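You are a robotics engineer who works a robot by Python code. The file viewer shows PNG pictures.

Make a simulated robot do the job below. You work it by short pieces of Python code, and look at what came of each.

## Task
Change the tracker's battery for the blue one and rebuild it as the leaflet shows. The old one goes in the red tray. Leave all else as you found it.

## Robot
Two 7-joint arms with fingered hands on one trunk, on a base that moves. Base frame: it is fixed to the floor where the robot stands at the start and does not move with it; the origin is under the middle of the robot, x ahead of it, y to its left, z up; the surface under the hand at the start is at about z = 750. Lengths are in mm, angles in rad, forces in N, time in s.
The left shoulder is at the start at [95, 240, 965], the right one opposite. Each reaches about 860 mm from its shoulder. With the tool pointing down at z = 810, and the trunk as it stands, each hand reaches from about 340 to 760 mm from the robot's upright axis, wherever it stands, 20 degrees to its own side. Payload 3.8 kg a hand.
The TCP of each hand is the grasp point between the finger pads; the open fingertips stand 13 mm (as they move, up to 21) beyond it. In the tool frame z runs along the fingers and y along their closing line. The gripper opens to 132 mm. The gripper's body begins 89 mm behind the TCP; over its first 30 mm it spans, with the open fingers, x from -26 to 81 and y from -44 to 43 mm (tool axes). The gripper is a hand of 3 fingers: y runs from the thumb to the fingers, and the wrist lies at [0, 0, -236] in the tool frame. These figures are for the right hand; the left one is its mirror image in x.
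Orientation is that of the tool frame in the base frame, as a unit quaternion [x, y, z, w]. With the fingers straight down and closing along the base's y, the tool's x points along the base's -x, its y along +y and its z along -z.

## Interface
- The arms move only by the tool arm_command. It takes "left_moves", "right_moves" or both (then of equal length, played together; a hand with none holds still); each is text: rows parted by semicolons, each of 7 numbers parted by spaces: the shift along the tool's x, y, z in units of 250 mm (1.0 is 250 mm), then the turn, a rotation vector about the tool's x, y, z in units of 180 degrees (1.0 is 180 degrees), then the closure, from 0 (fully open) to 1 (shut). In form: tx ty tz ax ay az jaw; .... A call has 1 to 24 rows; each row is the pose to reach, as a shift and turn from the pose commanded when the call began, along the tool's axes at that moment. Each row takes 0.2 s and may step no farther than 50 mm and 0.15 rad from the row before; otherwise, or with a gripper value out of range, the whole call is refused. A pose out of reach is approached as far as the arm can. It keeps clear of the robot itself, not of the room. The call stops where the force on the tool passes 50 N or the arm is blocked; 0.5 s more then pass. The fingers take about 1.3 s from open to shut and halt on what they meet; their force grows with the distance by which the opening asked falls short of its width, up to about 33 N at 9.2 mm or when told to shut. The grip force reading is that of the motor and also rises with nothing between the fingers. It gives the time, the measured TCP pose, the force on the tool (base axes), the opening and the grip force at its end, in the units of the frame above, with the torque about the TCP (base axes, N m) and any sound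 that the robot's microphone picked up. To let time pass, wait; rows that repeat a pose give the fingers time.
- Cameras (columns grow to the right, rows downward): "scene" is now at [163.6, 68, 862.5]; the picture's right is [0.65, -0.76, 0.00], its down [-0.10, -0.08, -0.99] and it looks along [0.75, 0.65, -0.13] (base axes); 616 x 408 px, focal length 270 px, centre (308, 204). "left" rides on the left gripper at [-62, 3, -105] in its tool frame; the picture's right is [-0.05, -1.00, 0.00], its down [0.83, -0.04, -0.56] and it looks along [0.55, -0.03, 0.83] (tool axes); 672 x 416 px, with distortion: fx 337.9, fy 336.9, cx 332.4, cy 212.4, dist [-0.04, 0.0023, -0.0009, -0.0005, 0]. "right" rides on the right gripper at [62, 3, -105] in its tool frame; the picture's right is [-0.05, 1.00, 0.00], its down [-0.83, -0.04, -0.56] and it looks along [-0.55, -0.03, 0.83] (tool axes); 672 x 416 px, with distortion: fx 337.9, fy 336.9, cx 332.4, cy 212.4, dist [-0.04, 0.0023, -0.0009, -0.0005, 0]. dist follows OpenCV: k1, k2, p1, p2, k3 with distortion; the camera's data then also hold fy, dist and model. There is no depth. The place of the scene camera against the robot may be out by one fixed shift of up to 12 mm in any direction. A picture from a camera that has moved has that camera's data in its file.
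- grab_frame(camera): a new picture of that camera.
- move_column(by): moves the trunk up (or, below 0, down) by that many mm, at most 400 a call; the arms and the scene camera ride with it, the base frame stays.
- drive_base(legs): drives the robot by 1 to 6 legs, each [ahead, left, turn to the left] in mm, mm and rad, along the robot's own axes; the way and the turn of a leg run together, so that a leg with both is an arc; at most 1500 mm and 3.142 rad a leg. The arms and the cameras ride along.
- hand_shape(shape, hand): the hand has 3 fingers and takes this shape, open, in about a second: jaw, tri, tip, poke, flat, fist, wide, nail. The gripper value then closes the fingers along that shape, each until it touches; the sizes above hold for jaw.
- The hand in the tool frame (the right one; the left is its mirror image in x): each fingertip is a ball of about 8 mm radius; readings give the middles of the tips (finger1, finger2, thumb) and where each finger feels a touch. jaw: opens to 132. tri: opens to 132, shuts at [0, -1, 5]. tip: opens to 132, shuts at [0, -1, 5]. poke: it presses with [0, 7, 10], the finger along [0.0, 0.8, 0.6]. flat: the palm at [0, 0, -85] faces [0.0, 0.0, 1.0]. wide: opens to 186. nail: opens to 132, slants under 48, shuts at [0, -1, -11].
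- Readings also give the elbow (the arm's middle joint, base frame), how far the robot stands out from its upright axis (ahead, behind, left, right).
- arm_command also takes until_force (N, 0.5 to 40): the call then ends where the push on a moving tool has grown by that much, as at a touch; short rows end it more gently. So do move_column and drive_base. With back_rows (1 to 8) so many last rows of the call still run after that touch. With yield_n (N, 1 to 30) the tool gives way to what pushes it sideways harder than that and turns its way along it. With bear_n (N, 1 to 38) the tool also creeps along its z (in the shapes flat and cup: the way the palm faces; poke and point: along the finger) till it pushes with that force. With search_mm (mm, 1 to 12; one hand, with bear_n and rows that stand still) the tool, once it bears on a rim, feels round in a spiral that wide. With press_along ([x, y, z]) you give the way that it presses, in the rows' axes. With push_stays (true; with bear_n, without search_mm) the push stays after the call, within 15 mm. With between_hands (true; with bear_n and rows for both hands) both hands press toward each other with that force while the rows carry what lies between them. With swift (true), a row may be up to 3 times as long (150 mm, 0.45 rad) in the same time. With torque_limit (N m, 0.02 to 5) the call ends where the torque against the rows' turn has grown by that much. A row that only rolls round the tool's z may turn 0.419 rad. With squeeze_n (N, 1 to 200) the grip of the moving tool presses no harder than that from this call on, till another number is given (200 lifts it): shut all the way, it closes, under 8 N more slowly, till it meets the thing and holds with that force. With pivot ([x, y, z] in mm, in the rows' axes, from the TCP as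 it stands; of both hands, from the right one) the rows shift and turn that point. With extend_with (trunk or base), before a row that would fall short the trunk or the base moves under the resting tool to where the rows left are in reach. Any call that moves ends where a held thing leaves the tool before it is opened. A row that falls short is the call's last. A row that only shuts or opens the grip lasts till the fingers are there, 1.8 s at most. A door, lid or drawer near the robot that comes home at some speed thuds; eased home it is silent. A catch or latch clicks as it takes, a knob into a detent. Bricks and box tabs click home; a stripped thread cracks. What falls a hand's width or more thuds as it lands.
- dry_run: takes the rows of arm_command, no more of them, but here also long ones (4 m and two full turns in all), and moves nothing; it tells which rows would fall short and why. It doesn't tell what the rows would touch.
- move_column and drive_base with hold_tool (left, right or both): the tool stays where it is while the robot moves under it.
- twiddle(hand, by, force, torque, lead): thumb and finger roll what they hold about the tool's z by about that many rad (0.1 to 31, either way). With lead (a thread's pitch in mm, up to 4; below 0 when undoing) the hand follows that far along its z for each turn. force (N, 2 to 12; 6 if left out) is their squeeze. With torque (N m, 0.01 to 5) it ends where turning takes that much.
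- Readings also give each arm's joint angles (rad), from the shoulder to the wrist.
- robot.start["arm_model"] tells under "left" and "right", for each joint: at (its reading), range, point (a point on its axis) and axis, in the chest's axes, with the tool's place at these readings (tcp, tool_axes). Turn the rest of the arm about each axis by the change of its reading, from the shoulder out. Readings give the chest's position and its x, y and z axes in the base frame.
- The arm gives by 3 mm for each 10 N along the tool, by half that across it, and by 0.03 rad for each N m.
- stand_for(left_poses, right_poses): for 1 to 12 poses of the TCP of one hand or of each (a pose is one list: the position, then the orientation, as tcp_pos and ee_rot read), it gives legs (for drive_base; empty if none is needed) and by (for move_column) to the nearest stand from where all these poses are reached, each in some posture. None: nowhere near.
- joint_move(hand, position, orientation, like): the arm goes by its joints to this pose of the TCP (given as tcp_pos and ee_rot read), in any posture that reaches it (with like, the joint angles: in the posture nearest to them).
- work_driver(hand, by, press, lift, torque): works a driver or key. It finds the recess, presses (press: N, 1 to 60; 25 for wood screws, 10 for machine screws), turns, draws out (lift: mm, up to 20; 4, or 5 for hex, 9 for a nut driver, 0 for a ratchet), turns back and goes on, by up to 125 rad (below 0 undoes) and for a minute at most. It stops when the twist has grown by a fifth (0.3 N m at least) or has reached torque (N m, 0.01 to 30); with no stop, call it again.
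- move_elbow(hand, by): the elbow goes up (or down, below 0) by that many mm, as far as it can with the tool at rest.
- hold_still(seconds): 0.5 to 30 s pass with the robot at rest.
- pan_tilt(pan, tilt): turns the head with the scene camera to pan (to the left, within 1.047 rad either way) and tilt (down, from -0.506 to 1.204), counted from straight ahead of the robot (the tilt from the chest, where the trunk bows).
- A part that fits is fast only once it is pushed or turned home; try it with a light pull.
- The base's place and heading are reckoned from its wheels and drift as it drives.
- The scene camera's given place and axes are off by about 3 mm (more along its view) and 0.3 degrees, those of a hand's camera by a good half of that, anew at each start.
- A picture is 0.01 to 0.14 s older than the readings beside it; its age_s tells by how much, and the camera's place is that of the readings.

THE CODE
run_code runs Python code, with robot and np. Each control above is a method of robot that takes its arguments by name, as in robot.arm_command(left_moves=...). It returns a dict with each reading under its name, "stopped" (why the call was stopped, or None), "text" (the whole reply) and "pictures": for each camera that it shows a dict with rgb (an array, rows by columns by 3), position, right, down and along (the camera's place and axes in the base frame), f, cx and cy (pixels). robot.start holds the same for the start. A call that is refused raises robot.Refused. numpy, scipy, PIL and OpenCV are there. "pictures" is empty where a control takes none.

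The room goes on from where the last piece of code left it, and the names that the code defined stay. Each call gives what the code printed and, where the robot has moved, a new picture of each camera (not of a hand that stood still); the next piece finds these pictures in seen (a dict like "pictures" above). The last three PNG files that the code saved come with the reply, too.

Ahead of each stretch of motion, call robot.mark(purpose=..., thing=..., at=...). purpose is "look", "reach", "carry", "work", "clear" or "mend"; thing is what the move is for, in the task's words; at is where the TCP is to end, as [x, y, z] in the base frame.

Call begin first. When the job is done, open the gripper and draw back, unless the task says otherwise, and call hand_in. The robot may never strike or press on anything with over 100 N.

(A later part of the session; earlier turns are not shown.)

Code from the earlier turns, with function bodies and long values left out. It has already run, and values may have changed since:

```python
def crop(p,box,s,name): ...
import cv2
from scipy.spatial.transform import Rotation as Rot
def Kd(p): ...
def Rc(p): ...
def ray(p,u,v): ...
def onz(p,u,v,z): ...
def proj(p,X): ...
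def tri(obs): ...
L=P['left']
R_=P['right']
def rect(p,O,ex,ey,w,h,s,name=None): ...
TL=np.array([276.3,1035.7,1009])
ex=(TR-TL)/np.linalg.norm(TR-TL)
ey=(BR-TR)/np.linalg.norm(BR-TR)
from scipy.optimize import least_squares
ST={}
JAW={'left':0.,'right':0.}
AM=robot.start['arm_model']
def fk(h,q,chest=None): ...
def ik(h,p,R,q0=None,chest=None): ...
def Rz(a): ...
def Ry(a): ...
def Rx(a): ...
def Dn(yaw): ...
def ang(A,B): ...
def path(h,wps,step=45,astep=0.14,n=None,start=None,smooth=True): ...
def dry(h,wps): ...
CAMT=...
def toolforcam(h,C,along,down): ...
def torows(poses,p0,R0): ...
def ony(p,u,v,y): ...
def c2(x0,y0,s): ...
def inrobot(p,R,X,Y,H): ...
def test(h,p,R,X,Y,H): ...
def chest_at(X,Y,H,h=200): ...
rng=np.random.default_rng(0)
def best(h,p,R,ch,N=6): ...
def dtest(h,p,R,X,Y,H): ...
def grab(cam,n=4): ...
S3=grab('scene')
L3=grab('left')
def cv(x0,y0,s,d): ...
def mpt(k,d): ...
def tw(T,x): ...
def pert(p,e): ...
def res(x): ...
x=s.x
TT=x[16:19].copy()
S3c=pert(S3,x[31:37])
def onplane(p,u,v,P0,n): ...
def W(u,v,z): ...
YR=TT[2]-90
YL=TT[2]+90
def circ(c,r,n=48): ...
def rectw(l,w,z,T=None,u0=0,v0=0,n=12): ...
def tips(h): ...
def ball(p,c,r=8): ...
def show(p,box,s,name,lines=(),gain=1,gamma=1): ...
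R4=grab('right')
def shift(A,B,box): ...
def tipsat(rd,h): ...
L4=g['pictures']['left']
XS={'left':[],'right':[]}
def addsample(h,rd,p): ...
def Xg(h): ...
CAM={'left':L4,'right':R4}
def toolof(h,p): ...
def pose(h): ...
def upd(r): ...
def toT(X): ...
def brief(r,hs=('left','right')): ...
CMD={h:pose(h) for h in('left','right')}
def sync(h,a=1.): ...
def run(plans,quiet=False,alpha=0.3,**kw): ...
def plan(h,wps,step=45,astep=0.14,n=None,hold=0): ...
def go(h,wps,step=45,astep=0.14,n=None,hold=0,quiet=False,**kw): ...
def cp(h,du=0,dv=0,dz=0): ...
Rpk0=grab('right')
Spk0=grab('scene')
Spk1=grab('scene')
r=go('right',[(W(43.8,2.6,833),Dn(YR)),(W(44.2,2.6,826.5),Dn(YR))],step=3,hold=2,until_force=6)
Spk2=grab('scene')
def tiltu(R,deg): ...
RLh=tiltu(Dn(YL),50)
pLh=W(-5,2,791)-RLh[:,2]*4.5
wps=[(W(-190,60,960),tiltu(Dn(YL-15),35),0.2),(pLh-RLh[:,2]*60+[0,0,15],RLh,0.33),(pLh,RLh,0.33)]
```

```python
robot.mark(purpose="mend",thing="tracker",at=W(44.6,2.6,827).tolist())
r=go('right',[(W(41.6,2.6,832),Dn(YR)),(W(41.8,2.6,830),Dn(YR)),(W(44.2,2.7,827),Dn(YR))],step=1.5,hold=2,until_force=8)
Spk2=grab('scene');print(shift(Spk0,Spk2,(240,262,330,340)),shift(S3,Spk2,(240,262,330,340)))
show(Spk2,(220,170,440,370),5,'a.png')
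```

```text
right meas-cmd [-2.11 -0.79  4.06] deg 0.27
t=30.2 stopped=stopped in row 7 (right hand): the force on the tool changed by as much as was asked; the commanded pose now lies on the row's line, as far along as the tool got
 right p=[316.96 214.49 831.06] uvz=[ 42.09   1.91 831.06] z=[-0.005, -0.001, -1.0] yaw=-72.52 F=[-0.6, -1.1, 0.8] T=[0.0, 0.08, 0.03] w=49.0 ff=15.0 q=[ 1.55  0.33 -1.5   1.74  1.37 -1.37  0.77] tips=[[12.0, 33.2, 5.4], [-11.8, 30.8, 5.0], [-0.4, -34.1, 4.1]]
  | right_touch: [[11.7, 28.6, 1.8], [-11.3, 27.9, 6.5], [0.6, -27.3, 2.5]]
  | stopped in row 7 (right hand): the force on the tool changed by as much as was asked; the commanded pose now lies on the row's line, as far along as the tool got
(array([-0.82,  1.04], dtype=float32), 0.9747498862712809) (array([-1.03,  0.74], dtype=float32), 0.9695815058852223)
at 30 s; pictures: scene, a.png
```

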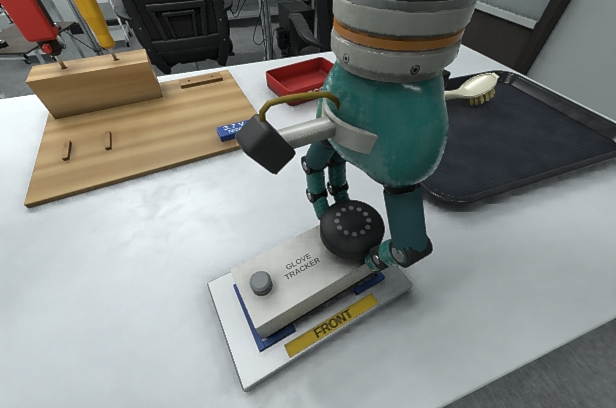

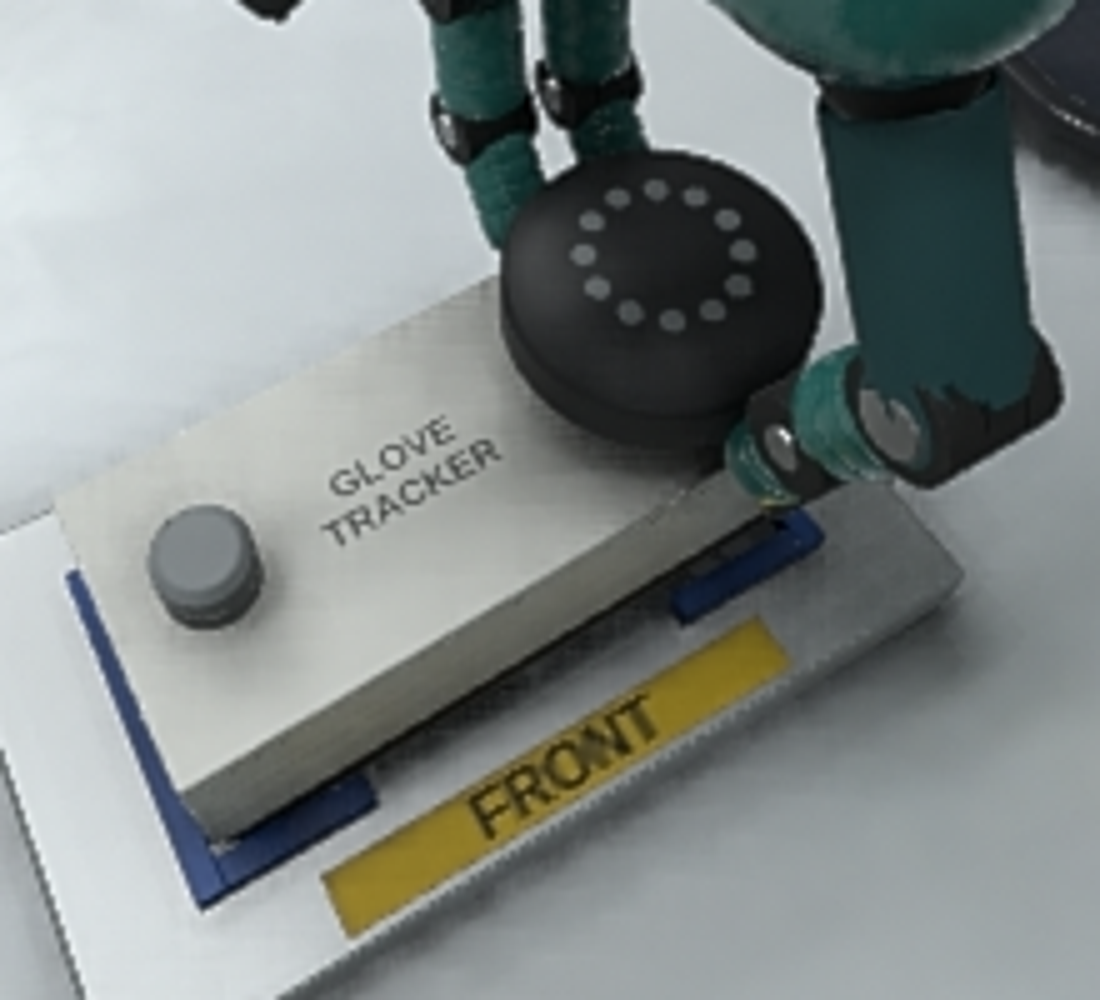

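```python
from scipy import ndimage as ndi
def dots(p,c,rad,thr=None):
    g=cv2.cvtColor(p['rgb'],cv2.COLOR_RGB2GRAY).astype(float);yy,xx=np.mgrid[:g.shape[0],:g.shape[1]]
    k=max(5,int(rad*0.45))|1
    t=g-cv2.morphologyEx(g,cv2.MORPH_OPEN,cv2.getStructuringElement(cv2.MORPH_ELLIPSE,(k,k)))
    m=((xx-c[0])**2+(yy-c[1])**2<rad**2);t=t*m
    lab,n=ndi.label(t>0.45*np.percentile(t[m],97));out=[]
    for i in range(1,n+1):
        mm=ndi.binary_dilation(lab==i);w=t*mm
        if (lab==i).sum()>3: out.append(((w*xx).sum()/w.sum(),(w*yy).sum()/w.sum(),w.sum()))
    out=np.array(sorted(out,key=lambda a:-a[2])[:12])[:,:2];return out
def fitpuck(views,x0):
    def pts(z):
        t=np.radians(np.arange(12)*30+z[5]);l=np.stack([RD_*np.cos(t),RD_*np.sin(t),0*t],1)
        l=l@Rot.from_rotvec([z[3]/57.3,z[4]/57.3,0]).as_matrix().T+z[:3];return np.array([W(*a) for a in l])
    def f(z):
        o=[]
        for p,d in views:
            uv=proj(p,pts(z));D=d[:,None]-uv[None];o+=list(D[np.arange(len(d)),np.argmin((D**2).sum(2),1)].ravel())
        return np.array(o)
    s=least_squares(f,x0);return s.x,np.sqrt(np.mean(s.fun**2))
RD_=15.
Rpk2=grab('right')
for a,b in((Rpk0,Spk0),(Rpk2,Spk2)):
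    bc=pert(b,x[31:37]);da=dots(a,(337,207),58);db=dots(b,(353,220),23)
    print(len(da),len(db),da.mean(0),db.mean(0))
    print(' right',fitpuck([(a,da)],[46,2,837,0,0,0]));print(' both',fitpuck([(a,da),(bc,db)],[46,2,837,0,0,0]));print(' scene',fitpuck([(bc,db)],[46,2,837,0,0,0]))
print('R4',fitpuck([(R4,dots(R4,(340,137),40))],[46,2,837,0,0,0]));print('S3',fitpuck([(S3c,dots(S3,(354,222),23))],[46,2,837,0,0,0]))
A=np.hstack([Spk0['rgb'][250:360,220:400],Spk2['rgb'][250:360,220:400]]);crop(A,(0,0,360,110),4.5,'a.png')
A=np.vstack([Rpk0['rgb'][0:170,190:470],Rpk2['rgb'][0:170,190:470]]);crop(A,(0,0,280,340),3.5,'b.png')
```

```text
12 12 [337.05 208.33] [354.31 221.01]
 right (array([ 47.91,   4.01, 833.65,  -0.39,  -0.15,   0.38]), np.float64(0.08577841581565984))
 both (array([ 48.65,   3.98, 832.72,   0.64,  -1.11,   0.61]), np.float64(1.1776486191564681))
 scene (array([ 52.19,   6.75, 828.08,   8.06,  -1.27,   1.49]), np.float64(1.4311539849607793))
12 12 [335.25 208.62] [352.31 220.31]
 right (array([ 43.23,   2.77, 839.58,   1.57,  -2.62,   0.95]), np.float64(0.05200786543373626))
 both (array([ 44.84,   2.71, 837.43,   0.78,  -4.18,   0.7 ]), np.float64(0.952595645427076))
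 scene (array([ 49.89,   6.46, 831.21,   1.97,  -2.68,   0.8 ]), np.float64(0.057859010306068256))
R4 (array([ 48.34,   1.45, 830.29,   0.38,   0.21,   0.2 ]), np.float64(0.049255464743196115))
S3 (array([ 53.09,   6.49, 825.81,   0.45,   0.08,   0.05]), np.float64(0.030768458275886926))
at 30 s; pictures: a.png, b.png
```

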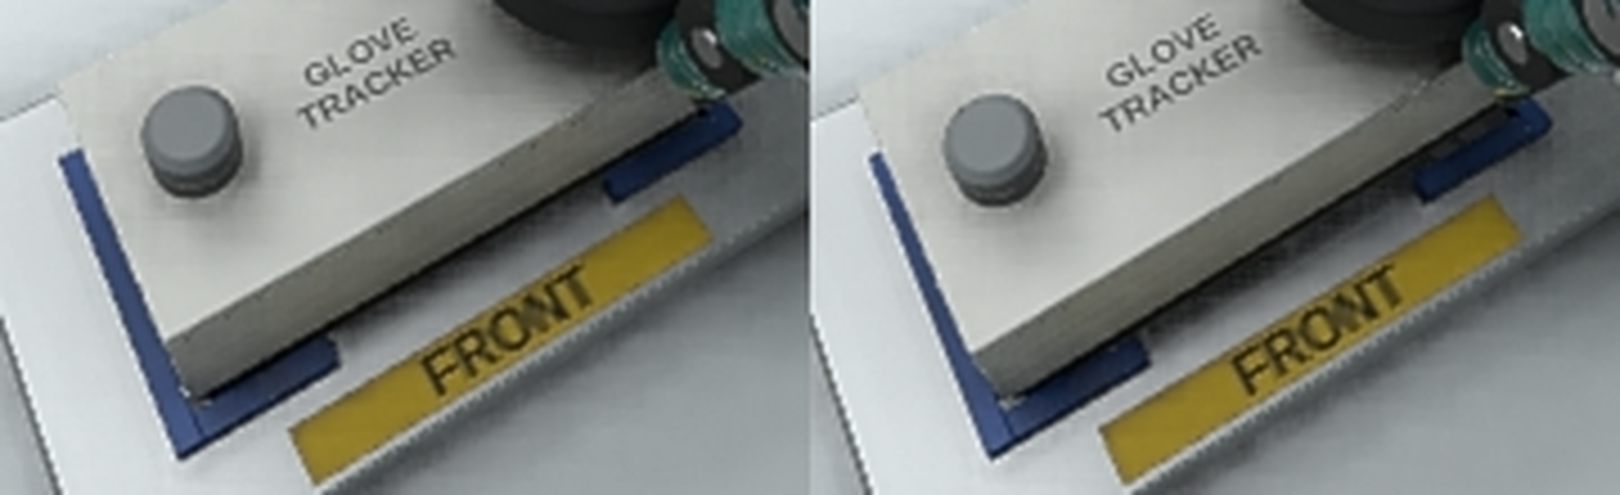

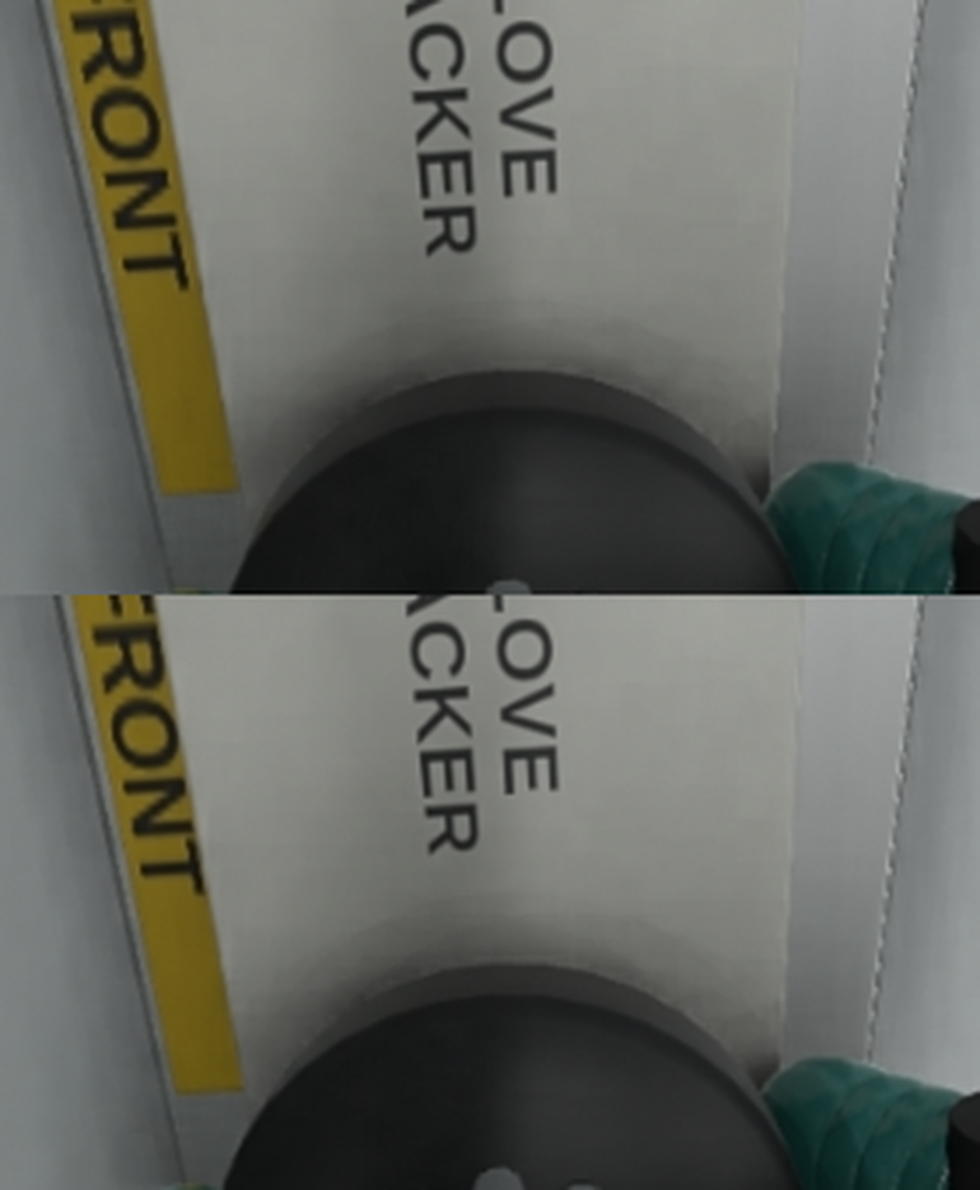

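```python
def meas(h):
    p,R=pose(h);p2=np.array(ST[h+'_tcp_pos']);R2=Rot.from_quat(ST[h+'_ee_rot']).as_matrix()
    return (p+p2)/2,R@Rot.from_rotvec(0.3*Rot.from_matrix(R.T@R2).as_rotvec()).as_matrix()
NS={'left':1.,'right':1.}
def sync(h,a=1.,ar=None):
    p,R=meas(h);c,cR=CMD[h];ar=a if ar is None else ar
    CMD[h]=(c+a*(p-c),cR@Rot.from_rotvec(ar*Rot.from_matrix(cR.T@R).as_rotvec()).as_matrix())
def online(h,poses):
    "the point of the rows' line that lies nearest to where the tool is"
    p=meas(h)[0];best=None
    for a,b in zip(poses,poses[1:]):
        d=b[0]-a[0];t=np.clip((p-a[0])@d/max(d@d,1e-9),0,1);q=a[0]+t*d;e=np.linalg.norm(p-q)
        if best is None or e<best[0]: best=(e,q,a[1]@Rot.from_rotvec(t*Rot.from_matrix(a[1].T@b[1]).as_rotvec()).as_matrix(),a[2]+t*(b[2]-a[2]))
    return best[1:]
def run(plans,quiet=False,alpha=0.2,**kw):
    N=max(len(v) for v in plans.values())
    plans={h:list(v)+[v[-1]]*(N-len(v)) for h,v in plans.items()}
    i=0;k=int(np.ceil(N/24)); sz=int(np.ceil(N/k))
    while i<N:
        args={h+'_moves':torows(v[i:i+sz],*CMD[h]) for h,v in plans.items()}
        r=upd(robot.arm_command(**args,**kw))
        for h,v in plans.items():
            e=v[min(i+sz,N)-1]
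            if r['stopped']: e=online(h,[(*CMD[h],JAW[h])]+v[i:i+sz])
            JAW[h]=e[2];CMD[h]=(e[0],e[1])
        i+=sz
        if r['stopped']: break
        if i<N and any(np.linalg.norm(meas(h)[0]-CMD[h][0])>8 for h in plans): print('FELL SHORT');break
    for h in plans:
        err=toT(meas(h)[0])-toT(CMD[h][0])
        if not quiet: print(h,'cmd',toT(CMD[h][0]),'meas-cmd',err,'deg %.2f'%np.degrees(ang(meas(h)[1],CMD[h][1])))
        if 'search_mm' in kw or 'yield_n' in kw or np.linalg.norm(err)>8: sync(h)
        elif 'bear_n' in kw:
            z=CMD[h][1][:,2];CMD[h]=(CMD[h][0]+z*(z@(meas(h)[0]-CMD[h][0])),CMD[h][1])
        elif np.linalg.norm(r[h+'_wrist_force'])<3.5: sync(h,alpha)
    if not quiet: brief(r,tuple(plans))
    return r
def brief(r,hs=('left','right')):
    s='t=%s'%(r.get('t'))
    M=Rz(90-TT[2])
    for h in hs:
        p,R=meas(h);yaw=np.degrees(np.arctan2(-R[1,0],-R[0,0]))
        s+='\n %s p=%s uvz=%s z=%s yaw=%.2f Fuvz=%s Tuvz=%s w=%s ff=%s q=%s tips=%s'%(h,p.round(1),toT(p),np.round(M@R[:,2],3).tolist(),yaw,M@r.get(h+'_mean force',r[h+'_wrist_force']),M@r[h+'_ft_torque'],r[h+'_grip_width'],r[h+'_finger_force'],np.array(r[h+'_joint angles']),r[h+'_fingertips'])
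    known=set(robot.start.keys())
    for l in r['text'].split('\n'):
        k=l.split(':')[0]
        if k not in known and 'joints allow' not in k and 'mean force' not in k: s+='\n  | '+l
    print(s)
robot.mark(purpose="mend",thing="tracker",at=cp('right',2,-1,-3.8).tolist())
r=go('right',[(cp('right',0,-2.4,0.8),),(cp('right',0.3,-2.4,-1.5),),(cp('right',2.3,-1.2,-3.8),)],step=1.5,hold=2,until_force=8)
Spk2=grab('scene');print(shift(S3,Spk2,(240,262,330,340)))
print(' scene',fitpuck([(pert(Spk2,x[31:37]),dots(Spk2,(353,221),21))],[52,6,827,0,0,0]))
show(Spk2,(220,170,440,370),5,'a.png')
```

```text
right cmd [ 43.68   0.28 828.08] meas-cmd [1.7  0.75 1.87] deg 0.34
t=32.2
 right p=[317.1 211.1 829.9] uvz=[ 45.38   1.03 829.94] z=[0.0, 0.001, -1.0] yaw=-72.52 Fuvz=[-1.81 -0.42  7.68] Tuvz=[0.03 0.01 0.05] w=48.6 ff=15.2 q=[ 1.54  0.34 -1.5   1.74  1.36 -1.37  0.77] tips=[[12.0, 33.2, 5.4], [-11.8, 30.8, 5.0], [-0.4, -34.1, 4.1]]
  | right_touch: [[10.1, 27.7, 1.3], [-11.4, 28.2, 6.4], [0.9, -27.9, 2.5]]
  | stopped in row 8 (right hand): the force on the tool changed by as much as was asked; the commanded pose now lies on the row's line, as far along as the tool got
(array([-0.7 , -0.11], dtype=float32), 0.9797896241693391)
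 scene (array([ 51.09,   6.23, 831.61,   0.77,  -1.84,   0.29]), np.float64(0.05996871919419403))
at 32 s; pictures: scene, a.png
```

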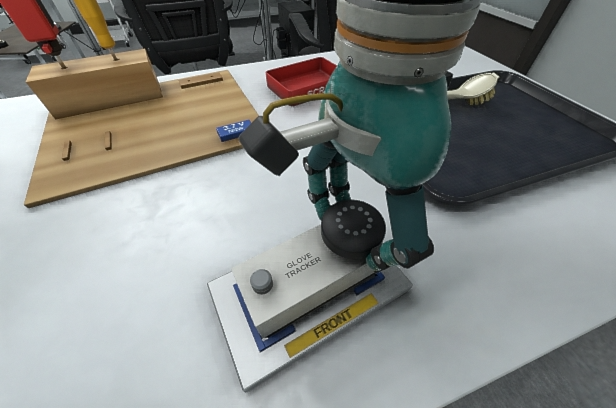

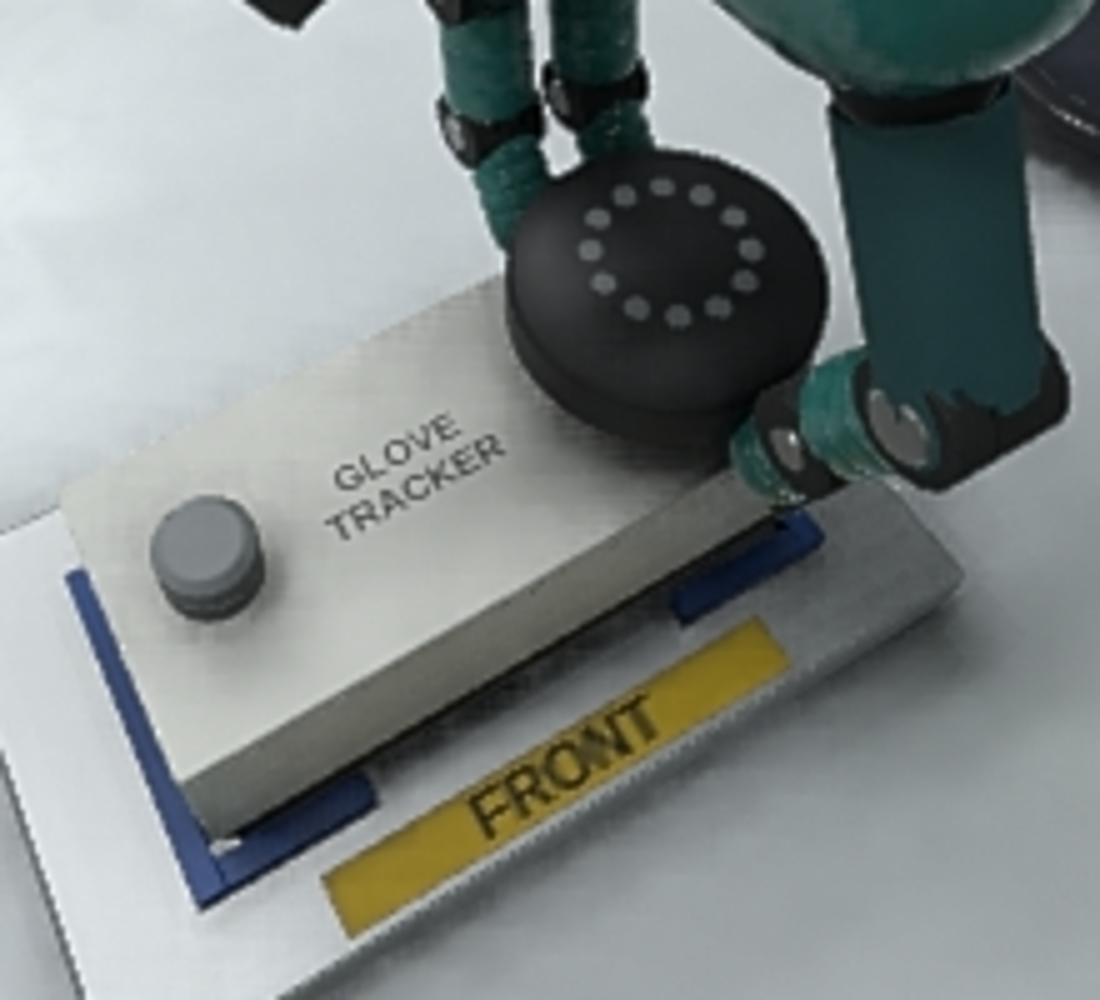

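```python
def gray(p,sig=0.7):
    g=cv2.cvtColor(p['rgb'],cv2.COLOR_RGB2GRAY).astype(np.float32);return cv2.GaussianBlur(g,(0,0),sig) if sig else g
def fproj(p,X):
    K,d=Kd(p); Xc=(np.asarray(X,float)-p['position'])@Rc(p)
    x=Xc[...,0]/Xc[...,2];y=Xc[...,1]/Xc[...,2];r2=x*x+y*y;k=1+d[0]*r2+d[1]*r2*r2
    return np.stack([(x*k+2*d[2]*x*y+d[3]*(r2+2*x*x))*K[0,0]+K[0,2],(y*k+d[2]*(r2+2*y*y)+2*d[3]*x*y)*K[1,1]+K[1,2]],-1)
def samp(g,uv): return ndi.map_coordinates(g,[uv[:,1],uv[:,0]],order=1,mode='nearest')
def Wn(U): return np.asarray(U,float)@Rz(TT[2]-90).T+[TT[0],TT[1],0]
def grid(u0,u1,v0,v1,z,st=0.5):
    u,v=np.meshgrid(np.arange(u0,u1,st),np.arange(v0,v1,st));return np.stack([u.ravel(),v.ravel(),0*u.ravel()+z],1)
def nz(a): return (a-a.mean())/a.std()
def patchshift(A,B,U,init=(0,0)):
    "pixel shift, in B, of the patch U (tracker frame) as seen in A"
    a=nz(samp(gray(A),fproj(A,Wn(U))));gb=gray(B);uv=fproj(B,Wn(U))
    bs=min(((np.mean((nz(samp(gb,uv+[i,j]))-a)**2),i,j) for i in np.arange(-12,13,1.5)+init[0] for j in np.arange(-12,13,1.5)+init[1]))
    s=least_squares(lambda d:nz(samp(gb,uv+d))-a,bs[1:],diff_step=None,x_scale=1,jac='3-point');return s.x,np.mean(s.fun**2),uv.mean(0)
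Rpk3=grab('right');Sc=lambda p:pert(p,x[31:37])
txt=grid(-14,16,-9,9,807);capp=grid(-53,-39,-9,7,819);lab=grid(5,50,-55,-41,760.3);labS=grid(-45,45,-55,-41,760.3)
obs=[]
for n,A,B,U in[('S txt',S3c,Sc(Spk2),txt),('S cap',S3c,Sc(Spk2),grid(-58,-35,-12,12,817)),('S lab',S3c,Sc(Spk2),labS),('R txt',Rpk0,Rpk3,grid(-10,10,-8,10,807)),('R lab',Rpk0,Rpk3,grid(0,50,-54,-43,760.3)),('S0 txt',S3c,Sc(Spk0),txt)]:
    print(n,patchshift(A,B,U))
print(dots(S3,(354,222),22).mean(0),dots(Spk2,(353,221),21).mean(0),dots(Rpk0,(337,207),58).mean(0),dots(Rpk3,(337,207),58).mean(0))
print(fitpuck([(Rpk3,dots(Rpk3,(337,207),58))],[46,2,837,0,0,0]),toT(toolof('right',Rpk3)[0]),toT(toolof('right',Rpk0)[0]))
A=np.hstack([S3['rgb'][300:356,240:310],Spk2['rgb'][300:356,240:310]]);B=np.hstack([S3['rgb'][250:306,335:405],Spk2['rgb'][250:306,335:405]])
show({'rgb':np.vstack([A,B])},(0,0,140,112),10,'a.png',gamma=0.6)
```

```text
S txt (array([-0.92, -1.35]), np.float32(0.17699319), array([310.41, 261.39]))
S cap (array([-1.42, -0.12]), np.float32(0.016757222), array([262.16, 280.19]))
S lab (array([-0.05,  0.13]), np.float32(0.033792786), array([333.35, 324.92]))
R txt (array([-4.92,  3.08]), np.float32(0.06532532), array([327.09,  45.07]))
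R lab (array([-1.3 ,  2.92]), np.float32(0.022789791), array([233.27,  91.4 ]))
S0 txt (array([-0.35, -0.25]), np.float32(0.19604911), array([310.35, 261.46]))
[354.42 222.36] [353.62 219.68] [337.05 208.33] [337.38 210.17]
(array([ 47.22,   1.75, 839.58,   1.03,  -1.84,   0.4 ]), np.float64(0.09253761417355227)) [ 45.99   0.31 829.99] [ 45.31   2.68 827.35]
at 32 s; pictures: a.png
```

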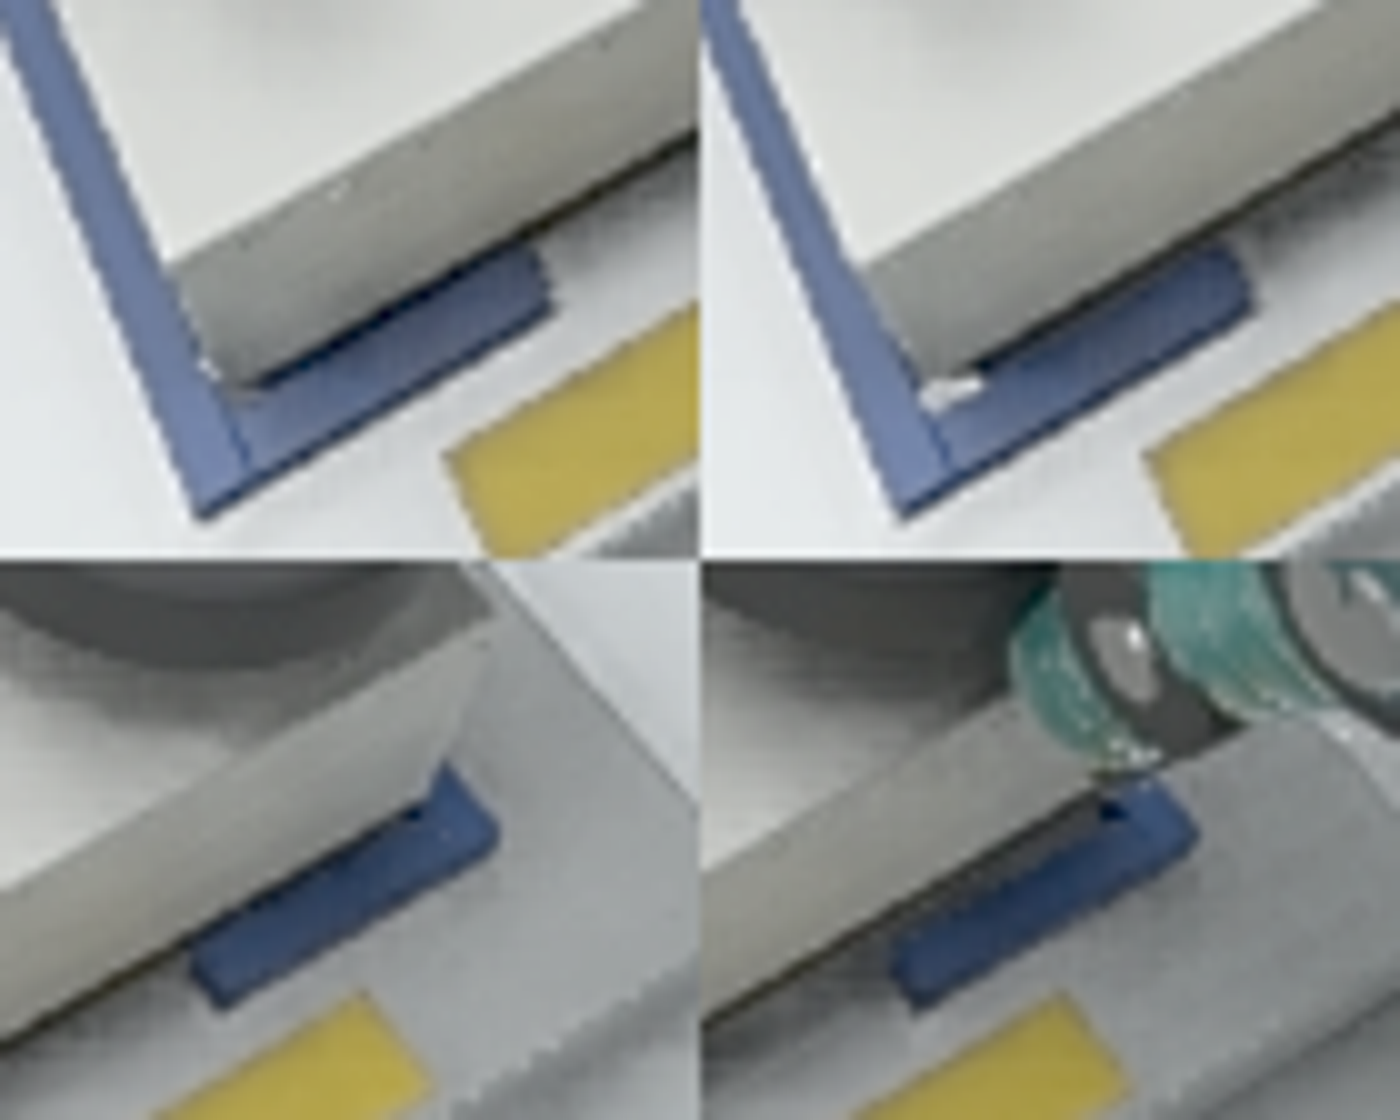

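```python
RD_=14.4
def dotpts(z):
    t=np.radians(np.arange(12)*30+z[3]);return np.stack([RD_*np.cos(t),RD_*np.sin(t),0*t],1)+z[:3]
def match(p,d,X):
    uv=fproj(p,Wn(X));D=d[:,None]-uv[None];return D[np.arange(len(d)),np.argmin((D**2).sum(2),1)].ravel()
def disp(e,U): return (np.atleast_2d(U)-[0,0,760.3])@Rot.from_rotvec(np.radians(e[3:])).as_matrix().T+[0,0,760.3]+e[:3]
def solve_now(Sn,Rn):
    Sn=Sc(Sn);dS0=dots(S3,(354,222),22);dS=dots(Sn,(353,221),21);dR0=dots(Rpk0,(337,207),58);dR=dots(Rn,(337,207),58)
    zS=least_squares(lambda z:match(S3c,dS0,dotpts(z)),[46.4,0,837.5,0]).x;zR=least_squares(lambda z:match(Rpk0,dR0,dotpts(z)),[46.4,3,837.5,0]).x
    m=[]
    for A,B,U,mov,isR in[(S3c,Sn,txt,1,0),(S3c,Sn,grid(-58,-35,-12,12,817),1,0),(S3c,Sn,labS,0,0),(Rpk0,Rn,grid(-10,10,-8,10,807),1,1),(Rpk0,Rn,grid(0,22,-54,-43,760.3),0,1),(Rpk0,Rn,grid(25,50,-54,-43,760.3),0,1)]:
        d=patchshift(A,B,U)[0];c=U.mean(0)[None];m.append((c,fproj(B,Wn(c))[0]+d,mov,isR))
    def f(y):
        e=y[:6];cs=pert(Sn,np.r_[0,0,0,y[6:8],0]);cr=pert(Rn,y[8:14]);e0=e-np.r_[0,0.35,0,0,0,0]
        o=list(match(cs,dS,disp(e,dotpts(zS)))/.1)+list(match(cr,dR,disp(e0,dotpts(zR)))/.12)
        for c,uv,mov,isR in m: o+=list((fproj(cr if isR else cs,Wn(disp(e0 if isR else e,c) if mov else c))[0]-uv)/.15)
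        return np.r_[o,y[6:8],y[8:14]/[1,1,1,2,2,2]]
    s=least_squares(f,np.zeros(14));print(zS,zR,s.x,np.sqrt(np.mean(s.fun**2)))
    C=np.array([[-65,-29,760.3],[-65,29,760.3],[65,-29,760.3],[65,29,760.3]]);print(disp(s.x[:6],C)-C)
solve_now(Spk2,Rpk3)
```

```text
[ 48.35   1.78 834.32  -0.07] [ 45.26   4.07 837.67   0.49] [ 0.36  0.47  4.3   0.83 -1.81  0.27  0.09  0.14  1.42 -1.35 -0.83 -0.18 -0.43 -6.5 ] 0.8851205450474373
[[0.54 0.19 1.83]
 [0.25 0.19 2.67]
 [0.47 0.76 5.93]
 [0.19 0.76 6.77]]
at 32 s; pictures: none, as the robot has not moved
```

```python
robot.mark(purpose="mend",thing="tracker",at=W(44,0,827).tolist())
r=go('right',[(cp('right',-0.6,-0.6,1.5),),(cp('right',-1.8,-1.8,1.5),)],n=6,hold=5,bear_n=2)
Spk2=grab('scene');Rpk3=grab('right');solve_now(Spk2,Rpk3)
```

```text
right cmd [ 42.22  -1.37 829.95] meas-cmd [ 1.94  1.38 -1.95] deg 0.32
t=34.8
 right p=[315.8 212.  828. ] uvz=[ 44.16   0.01 828.  ] z=[0.002, 0.001, -1.0] yaw=-72.64 Fuvz=[0.23 1.09 1.18] Tuvz=[ 0.04 -0.02 -0.04] w=48.4 ff=15.1 q=[ 1.54  0.34 -1.5   1.75  1.36 -1.37  0.78] tips=[[12.0, 33.2, 5.4], [-11.8, 30.8, 5.0], [0.3, -32.5, 3.9]]
  | right_touch: [[10.7, 28.5, 1.0], [-11.5, 29.6, 6.3], [-0.2, -28.0, 2.2]]
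[ 48.35   1.78 834.32  -0.07] [ 45.26   4.07 837.67   0.49] [-0.22 -0.36  2.62  0.86 -2.11 -0.11 -0.3   0.37  0.51 -0.72 -0.58 -0.99 -2.55 -3.93] 0.7391060551422013
[[-0.22 -0.21 -0.2 ]
 [-0.12 -0.21  0.67]
 [-0.31 -0.5   4.57]
 [-0.21 -0.51  5.44]]
at 35 s; pictures: scene
```

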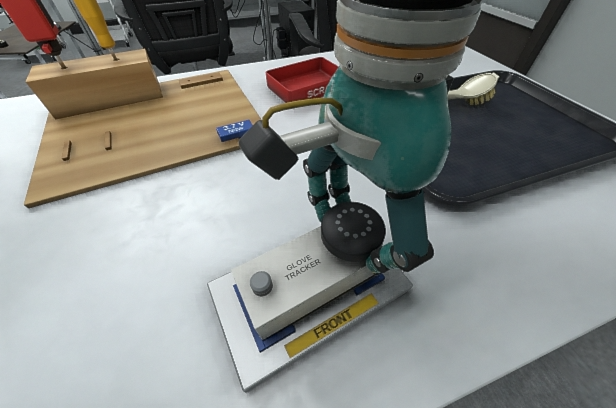

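```python
sync('right',0.7,0.2)
robot.mark(purpose="mend",thing="tracker",at=cp('right',2.4,1.2,-5).tolist())
r=go('right',[(cp('right',2.4,1.2,-4.5),),(cp('right',2.4,1.2,-6),)],step=1.5,hold=1,until_force=6)
Spk2=grab('scene');Rpk3=grab('right');solve_now(Spk2,Rpk3)
```

```text
right cmd [ 45.98   0.79 822.  ] meas-cmd [-0.55  0.28  1.51] deg 0.16
t=36.1
 right p=[317.2 211.1 823.5] uvz=[ 45.43   1.07 823.51] z=[-0.001, -0.002, -1.0] yaw=-72.66 Fuvz=[ 0.58 -0.5   0.8 ] Tuvz=[-0.08  0.05  0.03] w=48.4 ff=14.8 q=[ 1.53  0.33 -1.51  1.73  1.35 -1.36  0.76] tips=[[12.0, 33.2, 5.4], [-11.8, 30.8, 5.0], [0.3, -32.5, 3.9]]
  | right_touch: [[11.5, 29.2, 0.9], [-10.4, 27.9, 4.0], [1.3, -27.6, 0.7]]
[ 48.35   1.78 834.32  -0.07] [ 45.26   4.07 837.67   0.49] [-0.23  0.37  0.12  0.37  0.01  0.14  0.49  0.32  1.22  0.29 -0.38 -2.79 -0.26 -4.97] 1.0854572503843072
[[-0.16  0.21 -0.06]
 [-0.3   0.2   0.31]
 [-0.16  0.53 -0.08]
 [-0.3   0.53  0.3 ]]
at 36 s; pictures: scene, right
```

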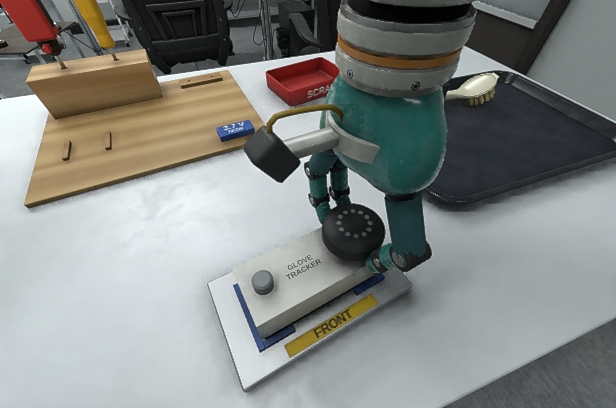

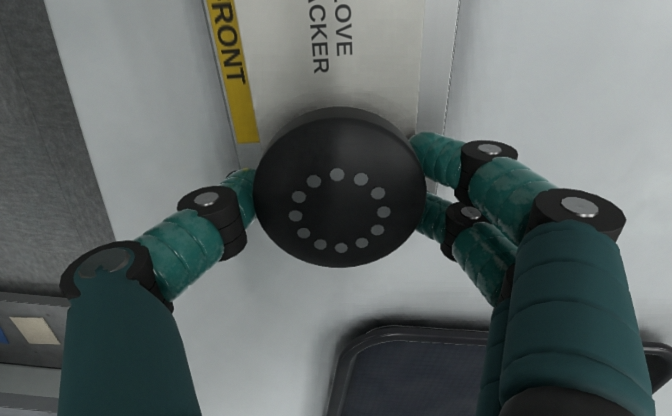

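```python
sync('right',0.4,0.2)
LEAF=np.array([TL+a*ex+b*ey for a in np.linspace(0,400,21) for b in np.linspace(0,300,16)])+[0,0,0]
def segd(a,b,Pn):
    d=b-a;t=np.clip((Pn-a)@d/(d@d),0,1);return np.linalg.norm(Pn-(a+t[:,None]*d),axis=1).min()
def armclear(h,q):
    t,R,p=fk(h,q);return min(segd(p[1],p[3],LEAF),segd(p[3],p[5],LEAF),segd(p[5],t,LEAF))
def sim(h,poses,every=2):
    q=np.array(ST[h+'_joint angles'])
    for i,(p,R,j) in enumerate(poses):
        q,e=ik(h,p,R,q)
        if i%every==0 or i==len(poses)-1: print(i,toT(p).round(),'e%.1f'%e,q,'elbow',fk(h,q)[2][3].round(),'leaflet %.0f'%armclear(h,q))
def dry(h,wps,**k):
    ps=plan(h,wps,n=1,**k)
    if len(ps)>24: ps=[ps[i] for i in np.round(np.linspace(0,len(ps)-1,24)).astype(int)]
    r=robot.dry_run(**{h+'_moves':torows(ps,*CMD[h])});print(r['text'].split('\n')[0]);return 'fall short' not in r['text']
sync('left',0.5)
print(ST['left_elbow'],toT(CMD['left'][0]))
RLh=tiltu(Dn(YL),38)
pLh=W(-10,2.5,791)-RLh[:,2]*4.5
wps=[(W(-130,130,930),tiltu(Dn(YL-20),20),0.2),(pLh-RLh[:,2]*65+[0,0,5],RLh,0.33),(pLh,RLh,0.33)]
sim('left',plan('left',wps));dry('left',wps)
```

```text
[304.9, 771.7, 1364.0] [-226.97  288.83 1149.37]
0 [-212.  265. 1116.] e0.0 [ 0.93  2.31 -0.68  2.13 -0.91  1.42  0.37] elbow [ 295.  773. 1367.] leaflet 200
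2 [-183.  216. 1049.] e0.0 [ 0.89  2.33 -0.76  2.38 -0.98  1.07  0.69] elbow [ 295.  771. 1370.] leaflet 182
4 [-153.  168.  982.] e10.1 [ 0.17  2.56 -0.41  2.5  -0.8   0.43  0.75] elbow [ 312.  672. 1438.] leaflet 193
6 [-121.  116.  921.] e33.0 [-0.39  2.56 -0.01  2.5  -1.74  0.13  1.92] elbow [ 387.  612. 1404.] leaflet 206
8 [-81.  50. 880.] e42.1 [-1.14  2.43  0.68  2.5  -2.76  0.48  2.98] elbow [ 453.  620. 1294.] leaflet 195
10 [-38.   2. 830.] e79.9 [-1.14  2.56  0.81  2.5  -2.55  0.53  2.99] elbow [ 458.  576. 1297.] leaflet 233
11 [-13.   2. 795.] e104.3 [-1.14  2.56  0.76  2.42 -2.58  0.42  2.99] elbow [ 458.  577. 1296.] leaflet 229
left hand would fall short: row 5, 6, 7, 8, 9, 10, 11, 12 (row 5: joint 4 at its end (1 is at the shoulder); short by 27.0 mm and 0.07 rad; another posture of the arm reaches the last pose; with extend_with the robot looks for a place from which the rows are in reach)
at 36 s; pictures: scene
```

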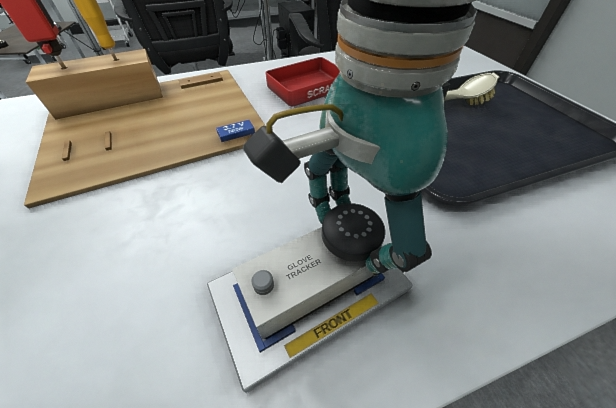

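```python
def family(h,p,R,N=30):
    rg=np.array(AM[h]['range']);out=[]
    for i in range(N):
        q,e=ik(h,np.array(p,float),R,rng.uniform(rg[:,0],rg[:,1]))
        if e<0.5 and all(np.abs(q-o).max()>0.35 for o in out): out.append(q)
    for q in sorted(out,key=lambda q:q[0]):
        t,_,pt=fk(h,q);print(q,'elbow',pt[3].round(),'leaflet %.0f'%armclear(h,q),'margin %.2f'%np.minimum(q-rg[:,0],rg[:,1]-q).min(),'reach %.0f'%np.linalg.norm(pt[5]-pt[1]))
print('hold');family('left',pLh,RLh)
print('cap');family('left',W(-46,2,816),Dn(YL),20)
print('screw');family('left',W(-46,2,1000),Dn(YL),20)
```

```text
hold
[-0.26  0.16 -0.39  2.47  0.17 -1.4  -1.81] elbow [108. 641. 872.] leaflet 141 margin 0.04 reach 261
[-0.09  0.49 -0.57  2.48  0.18 -1.33 -1.4 ] elbow [213. 686. 888.] leaflet 59 margin 0.03 reach 258
[ 0.45  0.96 -1.15  2.5   0.09 -1.22 -0.63] elbow [401. 668. 984.] leaflet 7 margin 0.01 reach 252
[ 1.75  0.52 -2.56  2.48 -0.17 -1.31  0.84] elbow [ 462.  363. 1195.] leaflet 241 margin 0.01 reach 258
cap
[ 0.93  0.82 -1.16  2.37 -2.11  1.7   2.59] elbow [ 467.  539. 1030.] leaflet 127 margin 0.15 reach 290
[ 1.4   0.89 -1.65  2.37 -2.01  1.29  2.81] elbow [ 501.  489. 1146.] leaflet 209 margin 0.14 reach 289
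[ 1.47  0.89 -1.72  2.37  1.14 -1.24 -0.31] elbow [ 502.  480. 1161.] leaflet 219 margin 0.14 reach 289
[ 2.18  0.45 -2.47  2.35  0.98 -0.45  0.26] elbow [ 404.  328. 1327.] leaflet 292 margin 0.10 reach 295
[ 2.26  0.34 -2.56  2.34 -2.36  0.33 -2.62] elbow [ 369.  302. 1341.] leaflet 294 margin 0.01 reach 296
screw
[ 1.23  0.78 -0.71  2.47  1.67 -2.   -0.32] elbow [ 493.  479. 1111.] leaflet 196 margin 0.01 reach 261
[ 1.67  1.06 -1.2   2.49 -1.39  1.51  2.76] elbow [ 501.  510. 1248.] leaflet 247 margin 0.03 reach 256
[ 2.43  1.02 -2.06  2.49  1.92 -0.89 -0.56] elbow [ 423.  498. 1416.] leaflet 296 margin 0.03 reach 257
[ 2.85  0.68 -2.53  2.47 -0.71  0.43  2.08] elbow [ 301.  445. 1497.] leaflet 302 margin 0.03 reach 262
at 36 s; pictures: none, as the robot has not moved
```

```python
def fam2(h,p,R,ch,N=25,neg=None):
    rg=np.array(AM[h]['range']);out=[]
    for i in range(N):
        q,e=ik(h,np.array(p,float),R,rng.uniform(rg[:,0],rg[:,1]),ch)
        if e<0.5 and (neg is None or (q[5]<0)==neg):
            t,_,pt=fk(h,q,ch);c=min(segd(pt[1],pt[3],LEAF),segd(pt[3],pt[5],LEAF),segd(pt[5],t,LEAF));m=np.minimum(q-rg[:,0],rg[:,1]-q)
            out.append((min(m.min(),c/600,np.delete(m,3).min()/2),q,pt[3],c,m.min()))
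    for o in sorted(out,key=lambda o:-o[0])[:2]: print('   ',o[1],'elbow',o[2].round(),'leaflet %.0f margin %.2f'%(o[3],o[4]))
    if not out: print('    none')
ch=chest_at(5,378,-27)
print(fk('left',ST['left_joint angles'],ch)[2][1])
RLh=tiltu(Dn(YL),36);pLh=W(-12,2.5,791)-RLh[:,2]*4.5
for n,p,R in[('hold',pLh,RLh),('prehold',pLh+Rz(TT[2]-90)@[-25,0,60],RLh),('cap',W(-46,2,816),Dn(YL)),('mid',W(0,2,772),Dn(YL)),('mid up',W(0,2,880),Dn(YL)),('screw',W(-46,2,995),Dn(YL)),('driver',[755,590,950],Dn(105)),('driver up',[755,590,1030],Dn(105)),('batt',[602,325,765],Dn(105)),('tray',[725,190,775],Rz(-34)@Ry(-38)@Dn(180))]:
    print(n);fam2('left',p,R,ch,14,neg=True)
```

```text
[ 141.01  578.59 1179.95]
hold
    [ 0.09  0.3  -0.6   2.35  0.24 -1.47 -1.59] elbow [166. 656. 860.] leaflet 90 margin 0.17
    [ 1.16  0.86 -1.7   2.37  0.22 -1.1  -0.26] elbow [ 444.  619. 1073.] leaflet 95 margin 0.14
prehold
    none
cap
    [ 2.01  0.52 -2.15  2.17  1.37 -0.72 -0.34] elbow [ 426.  437. 1280.] leaflet 277 margin 0.34
    [ 2.01  0.52 -2.16  2.17  1.37 -0.71 -0.34] elbow [ 426.  436. 1281.] leaflet 277 margin 0.34
mid
    [ 2.    0.33 -2.24  1.93  1.5  -0.58 -0.44] elbow [ 402.  386. 1258.] leaflet 282 margin 0.32
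    [ 0.81  0.38 -0.97  1.93  0.78 -1.87 -1.01] elbow [357. 541. 942.] leaflet 93 margin 0.14
mid up
    [ 1.16  0.52 -1.02  2.08  1.19 -1.86 -0.73] elbow [ 428.  516. 1041.] leaflet 132 margin 0.15
screw
    [ 1.87  0.87 -1.4   2.29  1.76 -1.38 -0.58] elbow [ 455.  543. 1281.] leaflet 254 margin 0.23
    [ 1.37  0.64 -0.86  2.27  1.58 -1.95 -0.52] elbow [ 457.  522. 1122.] leaflet 170 margin 0.06
driver
    none
driver up
    [ 1.68  1.1  -1.53  0.5   1.83 -1.62 -2.65] elbow [ 459.  628. 1243.] leaflet 219 margin 0.35
    [ 1.61  1.09 -1.24  0.5   1.6  -1.69 -2.65] elbow [ 461.  630. 1231.] leaflet 211 margin 0.32
batt
    [ 1.19  0.72 -1.14  1.14  1.29 -1.35 -1.77] elbow [ 448.  571. 1073.] leaflet 116 margin 0.65
tray
    [ 1.5   0.49 -1.91  0.78  1.36 -0.43 -0.69] elbow [ 442.  468. 1117.] leaflet 195 margin 0.66
at 36 s; pictures: none, as the robot has not moved
```

```python
def lean(R,az,deg):
    "lean so that the wrist goes toward world azimuth az"
    ax=np.array([-np.sin(np.radians(az)),np.cos(np.radians(az)),0]);return Rot.from_rotvec(ax*np.radians(deg)).as_matrix()@R
RLp=lean(Dn(50),50,48);print(Rz(90-TT[2])@RLp)
tipl=np.array([-12,8,5.])
pLp=W(-3,4,815+4)-RLp@tipl;print(toT(pLp),[toT(pLp+RLp@np.array(t)) for t in [(12,8,5),(0,-9,4),(-62,3,-105),(27,0,-89),(45,0,-140),(0,44,-89),(0,-44,-89)]])
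wps=[(pLp-RLp[:,2]*80+[0,0,45],lean(Dn(50),50,38),0.8),(pLp+[0,0,14]-RLp[:,2]*15,RLp,1),(pLp,RLp,1)]
sim('left',plan('left',wps));dry('left',wps)
```

```text
[[ 0.36 -0.84  0.4 ]
 [-0.56 -0.54 -0.63]
 [ 0.74  0.   -0.67]]
[  6.06   4.67 831.26] [array([  5.64,  -9.54, 836.84]), array([ 15.25,   7.01, 828.59]), array([-60.77, 103.79, 855.45]), array([-19.8 ,  45.19, 910.88]), array([-33.72,  66.98, 958.38]), array([-66.61,  36.74, 890.82]), array([  7.56,  84.09, 890.82])]
0 [-203.  261. 1123.] e0.0 [ 0.93  2.24 -0.62  2.07 -0.89  1.5   0.3 ] elbow [ 313.  772. 1357.] leaflet 209
2 [-155.  206. 1071.] e0.0 [ 0.89  2.13 -0.64  2.22 -0.87  1.31  0.44] elbow [ 345.  767. 1335.] leaflet 212
4 [-108.  150. 1019.] e0.0 [ 0.85  1.93 -0.66  2.32 -0.96  1.13  0.61] elbow [ 391.  755. 1289.] leaflet 237
6 [-60.  95. 967.] e0.0 [ 0.82  1.66 -0.75  2.36 -1.16  0.98  0.77] elbow [ 436.  729. 1219.] leaflet 196
8 [-18.  43. 908.] e0.0 [ 0.75  1.41 -0.87  2.31 -1.38  0.83  0.82] elbow [ 457.  697. 1140.] leaflet 144
10 [  6.   5. 831.] e0.0 [ 0.64  1.18 -0.98  2.16 -1.51  0.7   0.72] elbow [ 449.  673. 1063.] leaflet 84
every row is in reach
at 36 s; pictures: scene
```

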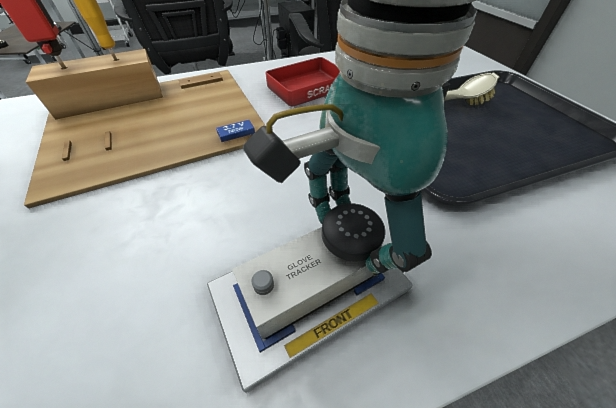

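```python
print(onz(L3,217,29,752),onz(L3,147,128,750))
def spheres(h,p,R,w):
    s=1 if h=='right' else -1;o=[];y=w/2+8
    for xx,sg in((12,1),(-12,1),(0,-1)):
        pts=np.array([(xx,sg*y,5),(xx,sg*(y+27),-18),(xx,sg*(y*0.5+30),-60),(xx,sg*28,-89)],float)
        for a,b in zip(pts,pts[1:]):
            for t in np.linspace(0,1,5): o.append((a+t*(b-a),9 if a[2]==5 and t<.5 else 12))
    for yy in(-16,0,16): o+=[((0,yy,-112),28)]
    for zz in(-135,-160,-190,-220): o.append(((0,0,zz),46))
    o+=[((s*62,3,-110),24),((s*40,3,-122),12),((s*45,3,-145),10)]
    return np.array([p+R@np.array(c,float) for c,r in o]),np.array([r for c,r in o],float)
def gap(A,B): return (np.linalg.norm(A[0][:,None]-B[0][None],axis=2)-A[1][:,None]-B[1][None]).min()
HR=spheres('right',*CMD['right'],50);PK=(np.array([W(46+19*np.cos(t),2+19*np.sin(t),825) for t in np.linspace(0,6.28,20)]),np.full(20,11.));CP=(np.array([W(-46,2,811)]),np.array([11.]))
for az in(50,65,80):
  for tl in(40,50):
    for u in(-12,-20):
        R=lean(Dn(az),az,tl);p=W(u,4,815)-R@tipl;H=spheres('left',p,R,0)
        q,e=ik('left',p,R,[0.9,1.15,-1.2,2.2,-1.5,0.7,0.8])
        print(az,tl,u,'hand %.0f puck %.0f cap %.0f'%(gap(H,HR),gap(H,PK),gap(H,CP)),q,'%.1f'%e,fk('left',q)[2][3].round(),'%.0f'%armclear('left',q))
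```

```text
[396.41 661.5  752.  ] [207.92 626.59 750.  ]
50 40 -12 hand -1 puck -5 cap -3 [ 0.85  1.22 -1.21  2.24 -1.7   0.68  0.99] 0.0 [ 471.  650. 1098.] 118
50 40 -20 hand 4 puck 2 cap -6 [ 0.84  1.24 -1.2   2.26 -1.71  0.67  0.99] 0.0 [ 469.  657. 1101.] 118
50 50 -12 hand -3 puck -2 cap -5 [ 0.73  1.25 -1.14  2.16 -1.38  0.56  0.59] 0.0 [ 458.  674. 1088.] 105
50 50 -20 hand 4 puck 5 cap -8 [ 0.71  1.27 -1.15  2.18 -1.38  0.55  0.58] 0.0 [ 456.  680. 1092.] 107
65 40 -12 hand 1 puck 2 cap -1 [ 0.62  1.2  -1.01  2.35 -2.08  0.74  1.42] 0.0 [ 445.  680. 1065.] 84
65 40 -20 hand 8 puck 9 cap -6 [ 0.59  1.22 -1.    2.37 -2.09  0.73  1.42] 0.0 [ 443.  687. 1068.] 82
65 50 -12 hand 2 puck 3 cap -4 [ 0.54  1.26 -1.02  2.29 -1.92  0.46  1.18] 0.0 [ 435.  703. 1073.] 73
65 50 -20 hand 10 puck 11 cap -7 [ 0.52  1.28 -1.02  2.31 -1.92  0.45  1.18] 0.0 [ 433.  710. 1077.] 71
80 40 -12 hand 8 puck 4 cap 2 [ 0.35  1.06 -0.78  2.44 -2.39  0.94  1.72] 0.0 [ 401.  701. 1009.] 26
80 40 -20 hand 14 puck 12 cap -3 [ 0.32  1.08 -0.77  2.46 -2.4   0.93  1.71] 0.0 [ 397.  709. 1012.] 21
80 50 -12 hand 12 puck 7 cap -1 [ 0.13  1.04 -0.63  2.4  -2.33  0.72  1.49] 0.0 [357. 738. 995.] 1
80 50 -20 hand 19 puck 14 cap -5 [ 0.1   1.05 -0.62  2.41 -2.33  0.71  1.47] 0.0 [353. 746. 999.] 2
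at 36 s; pictures: none, as the robot has not moved
```

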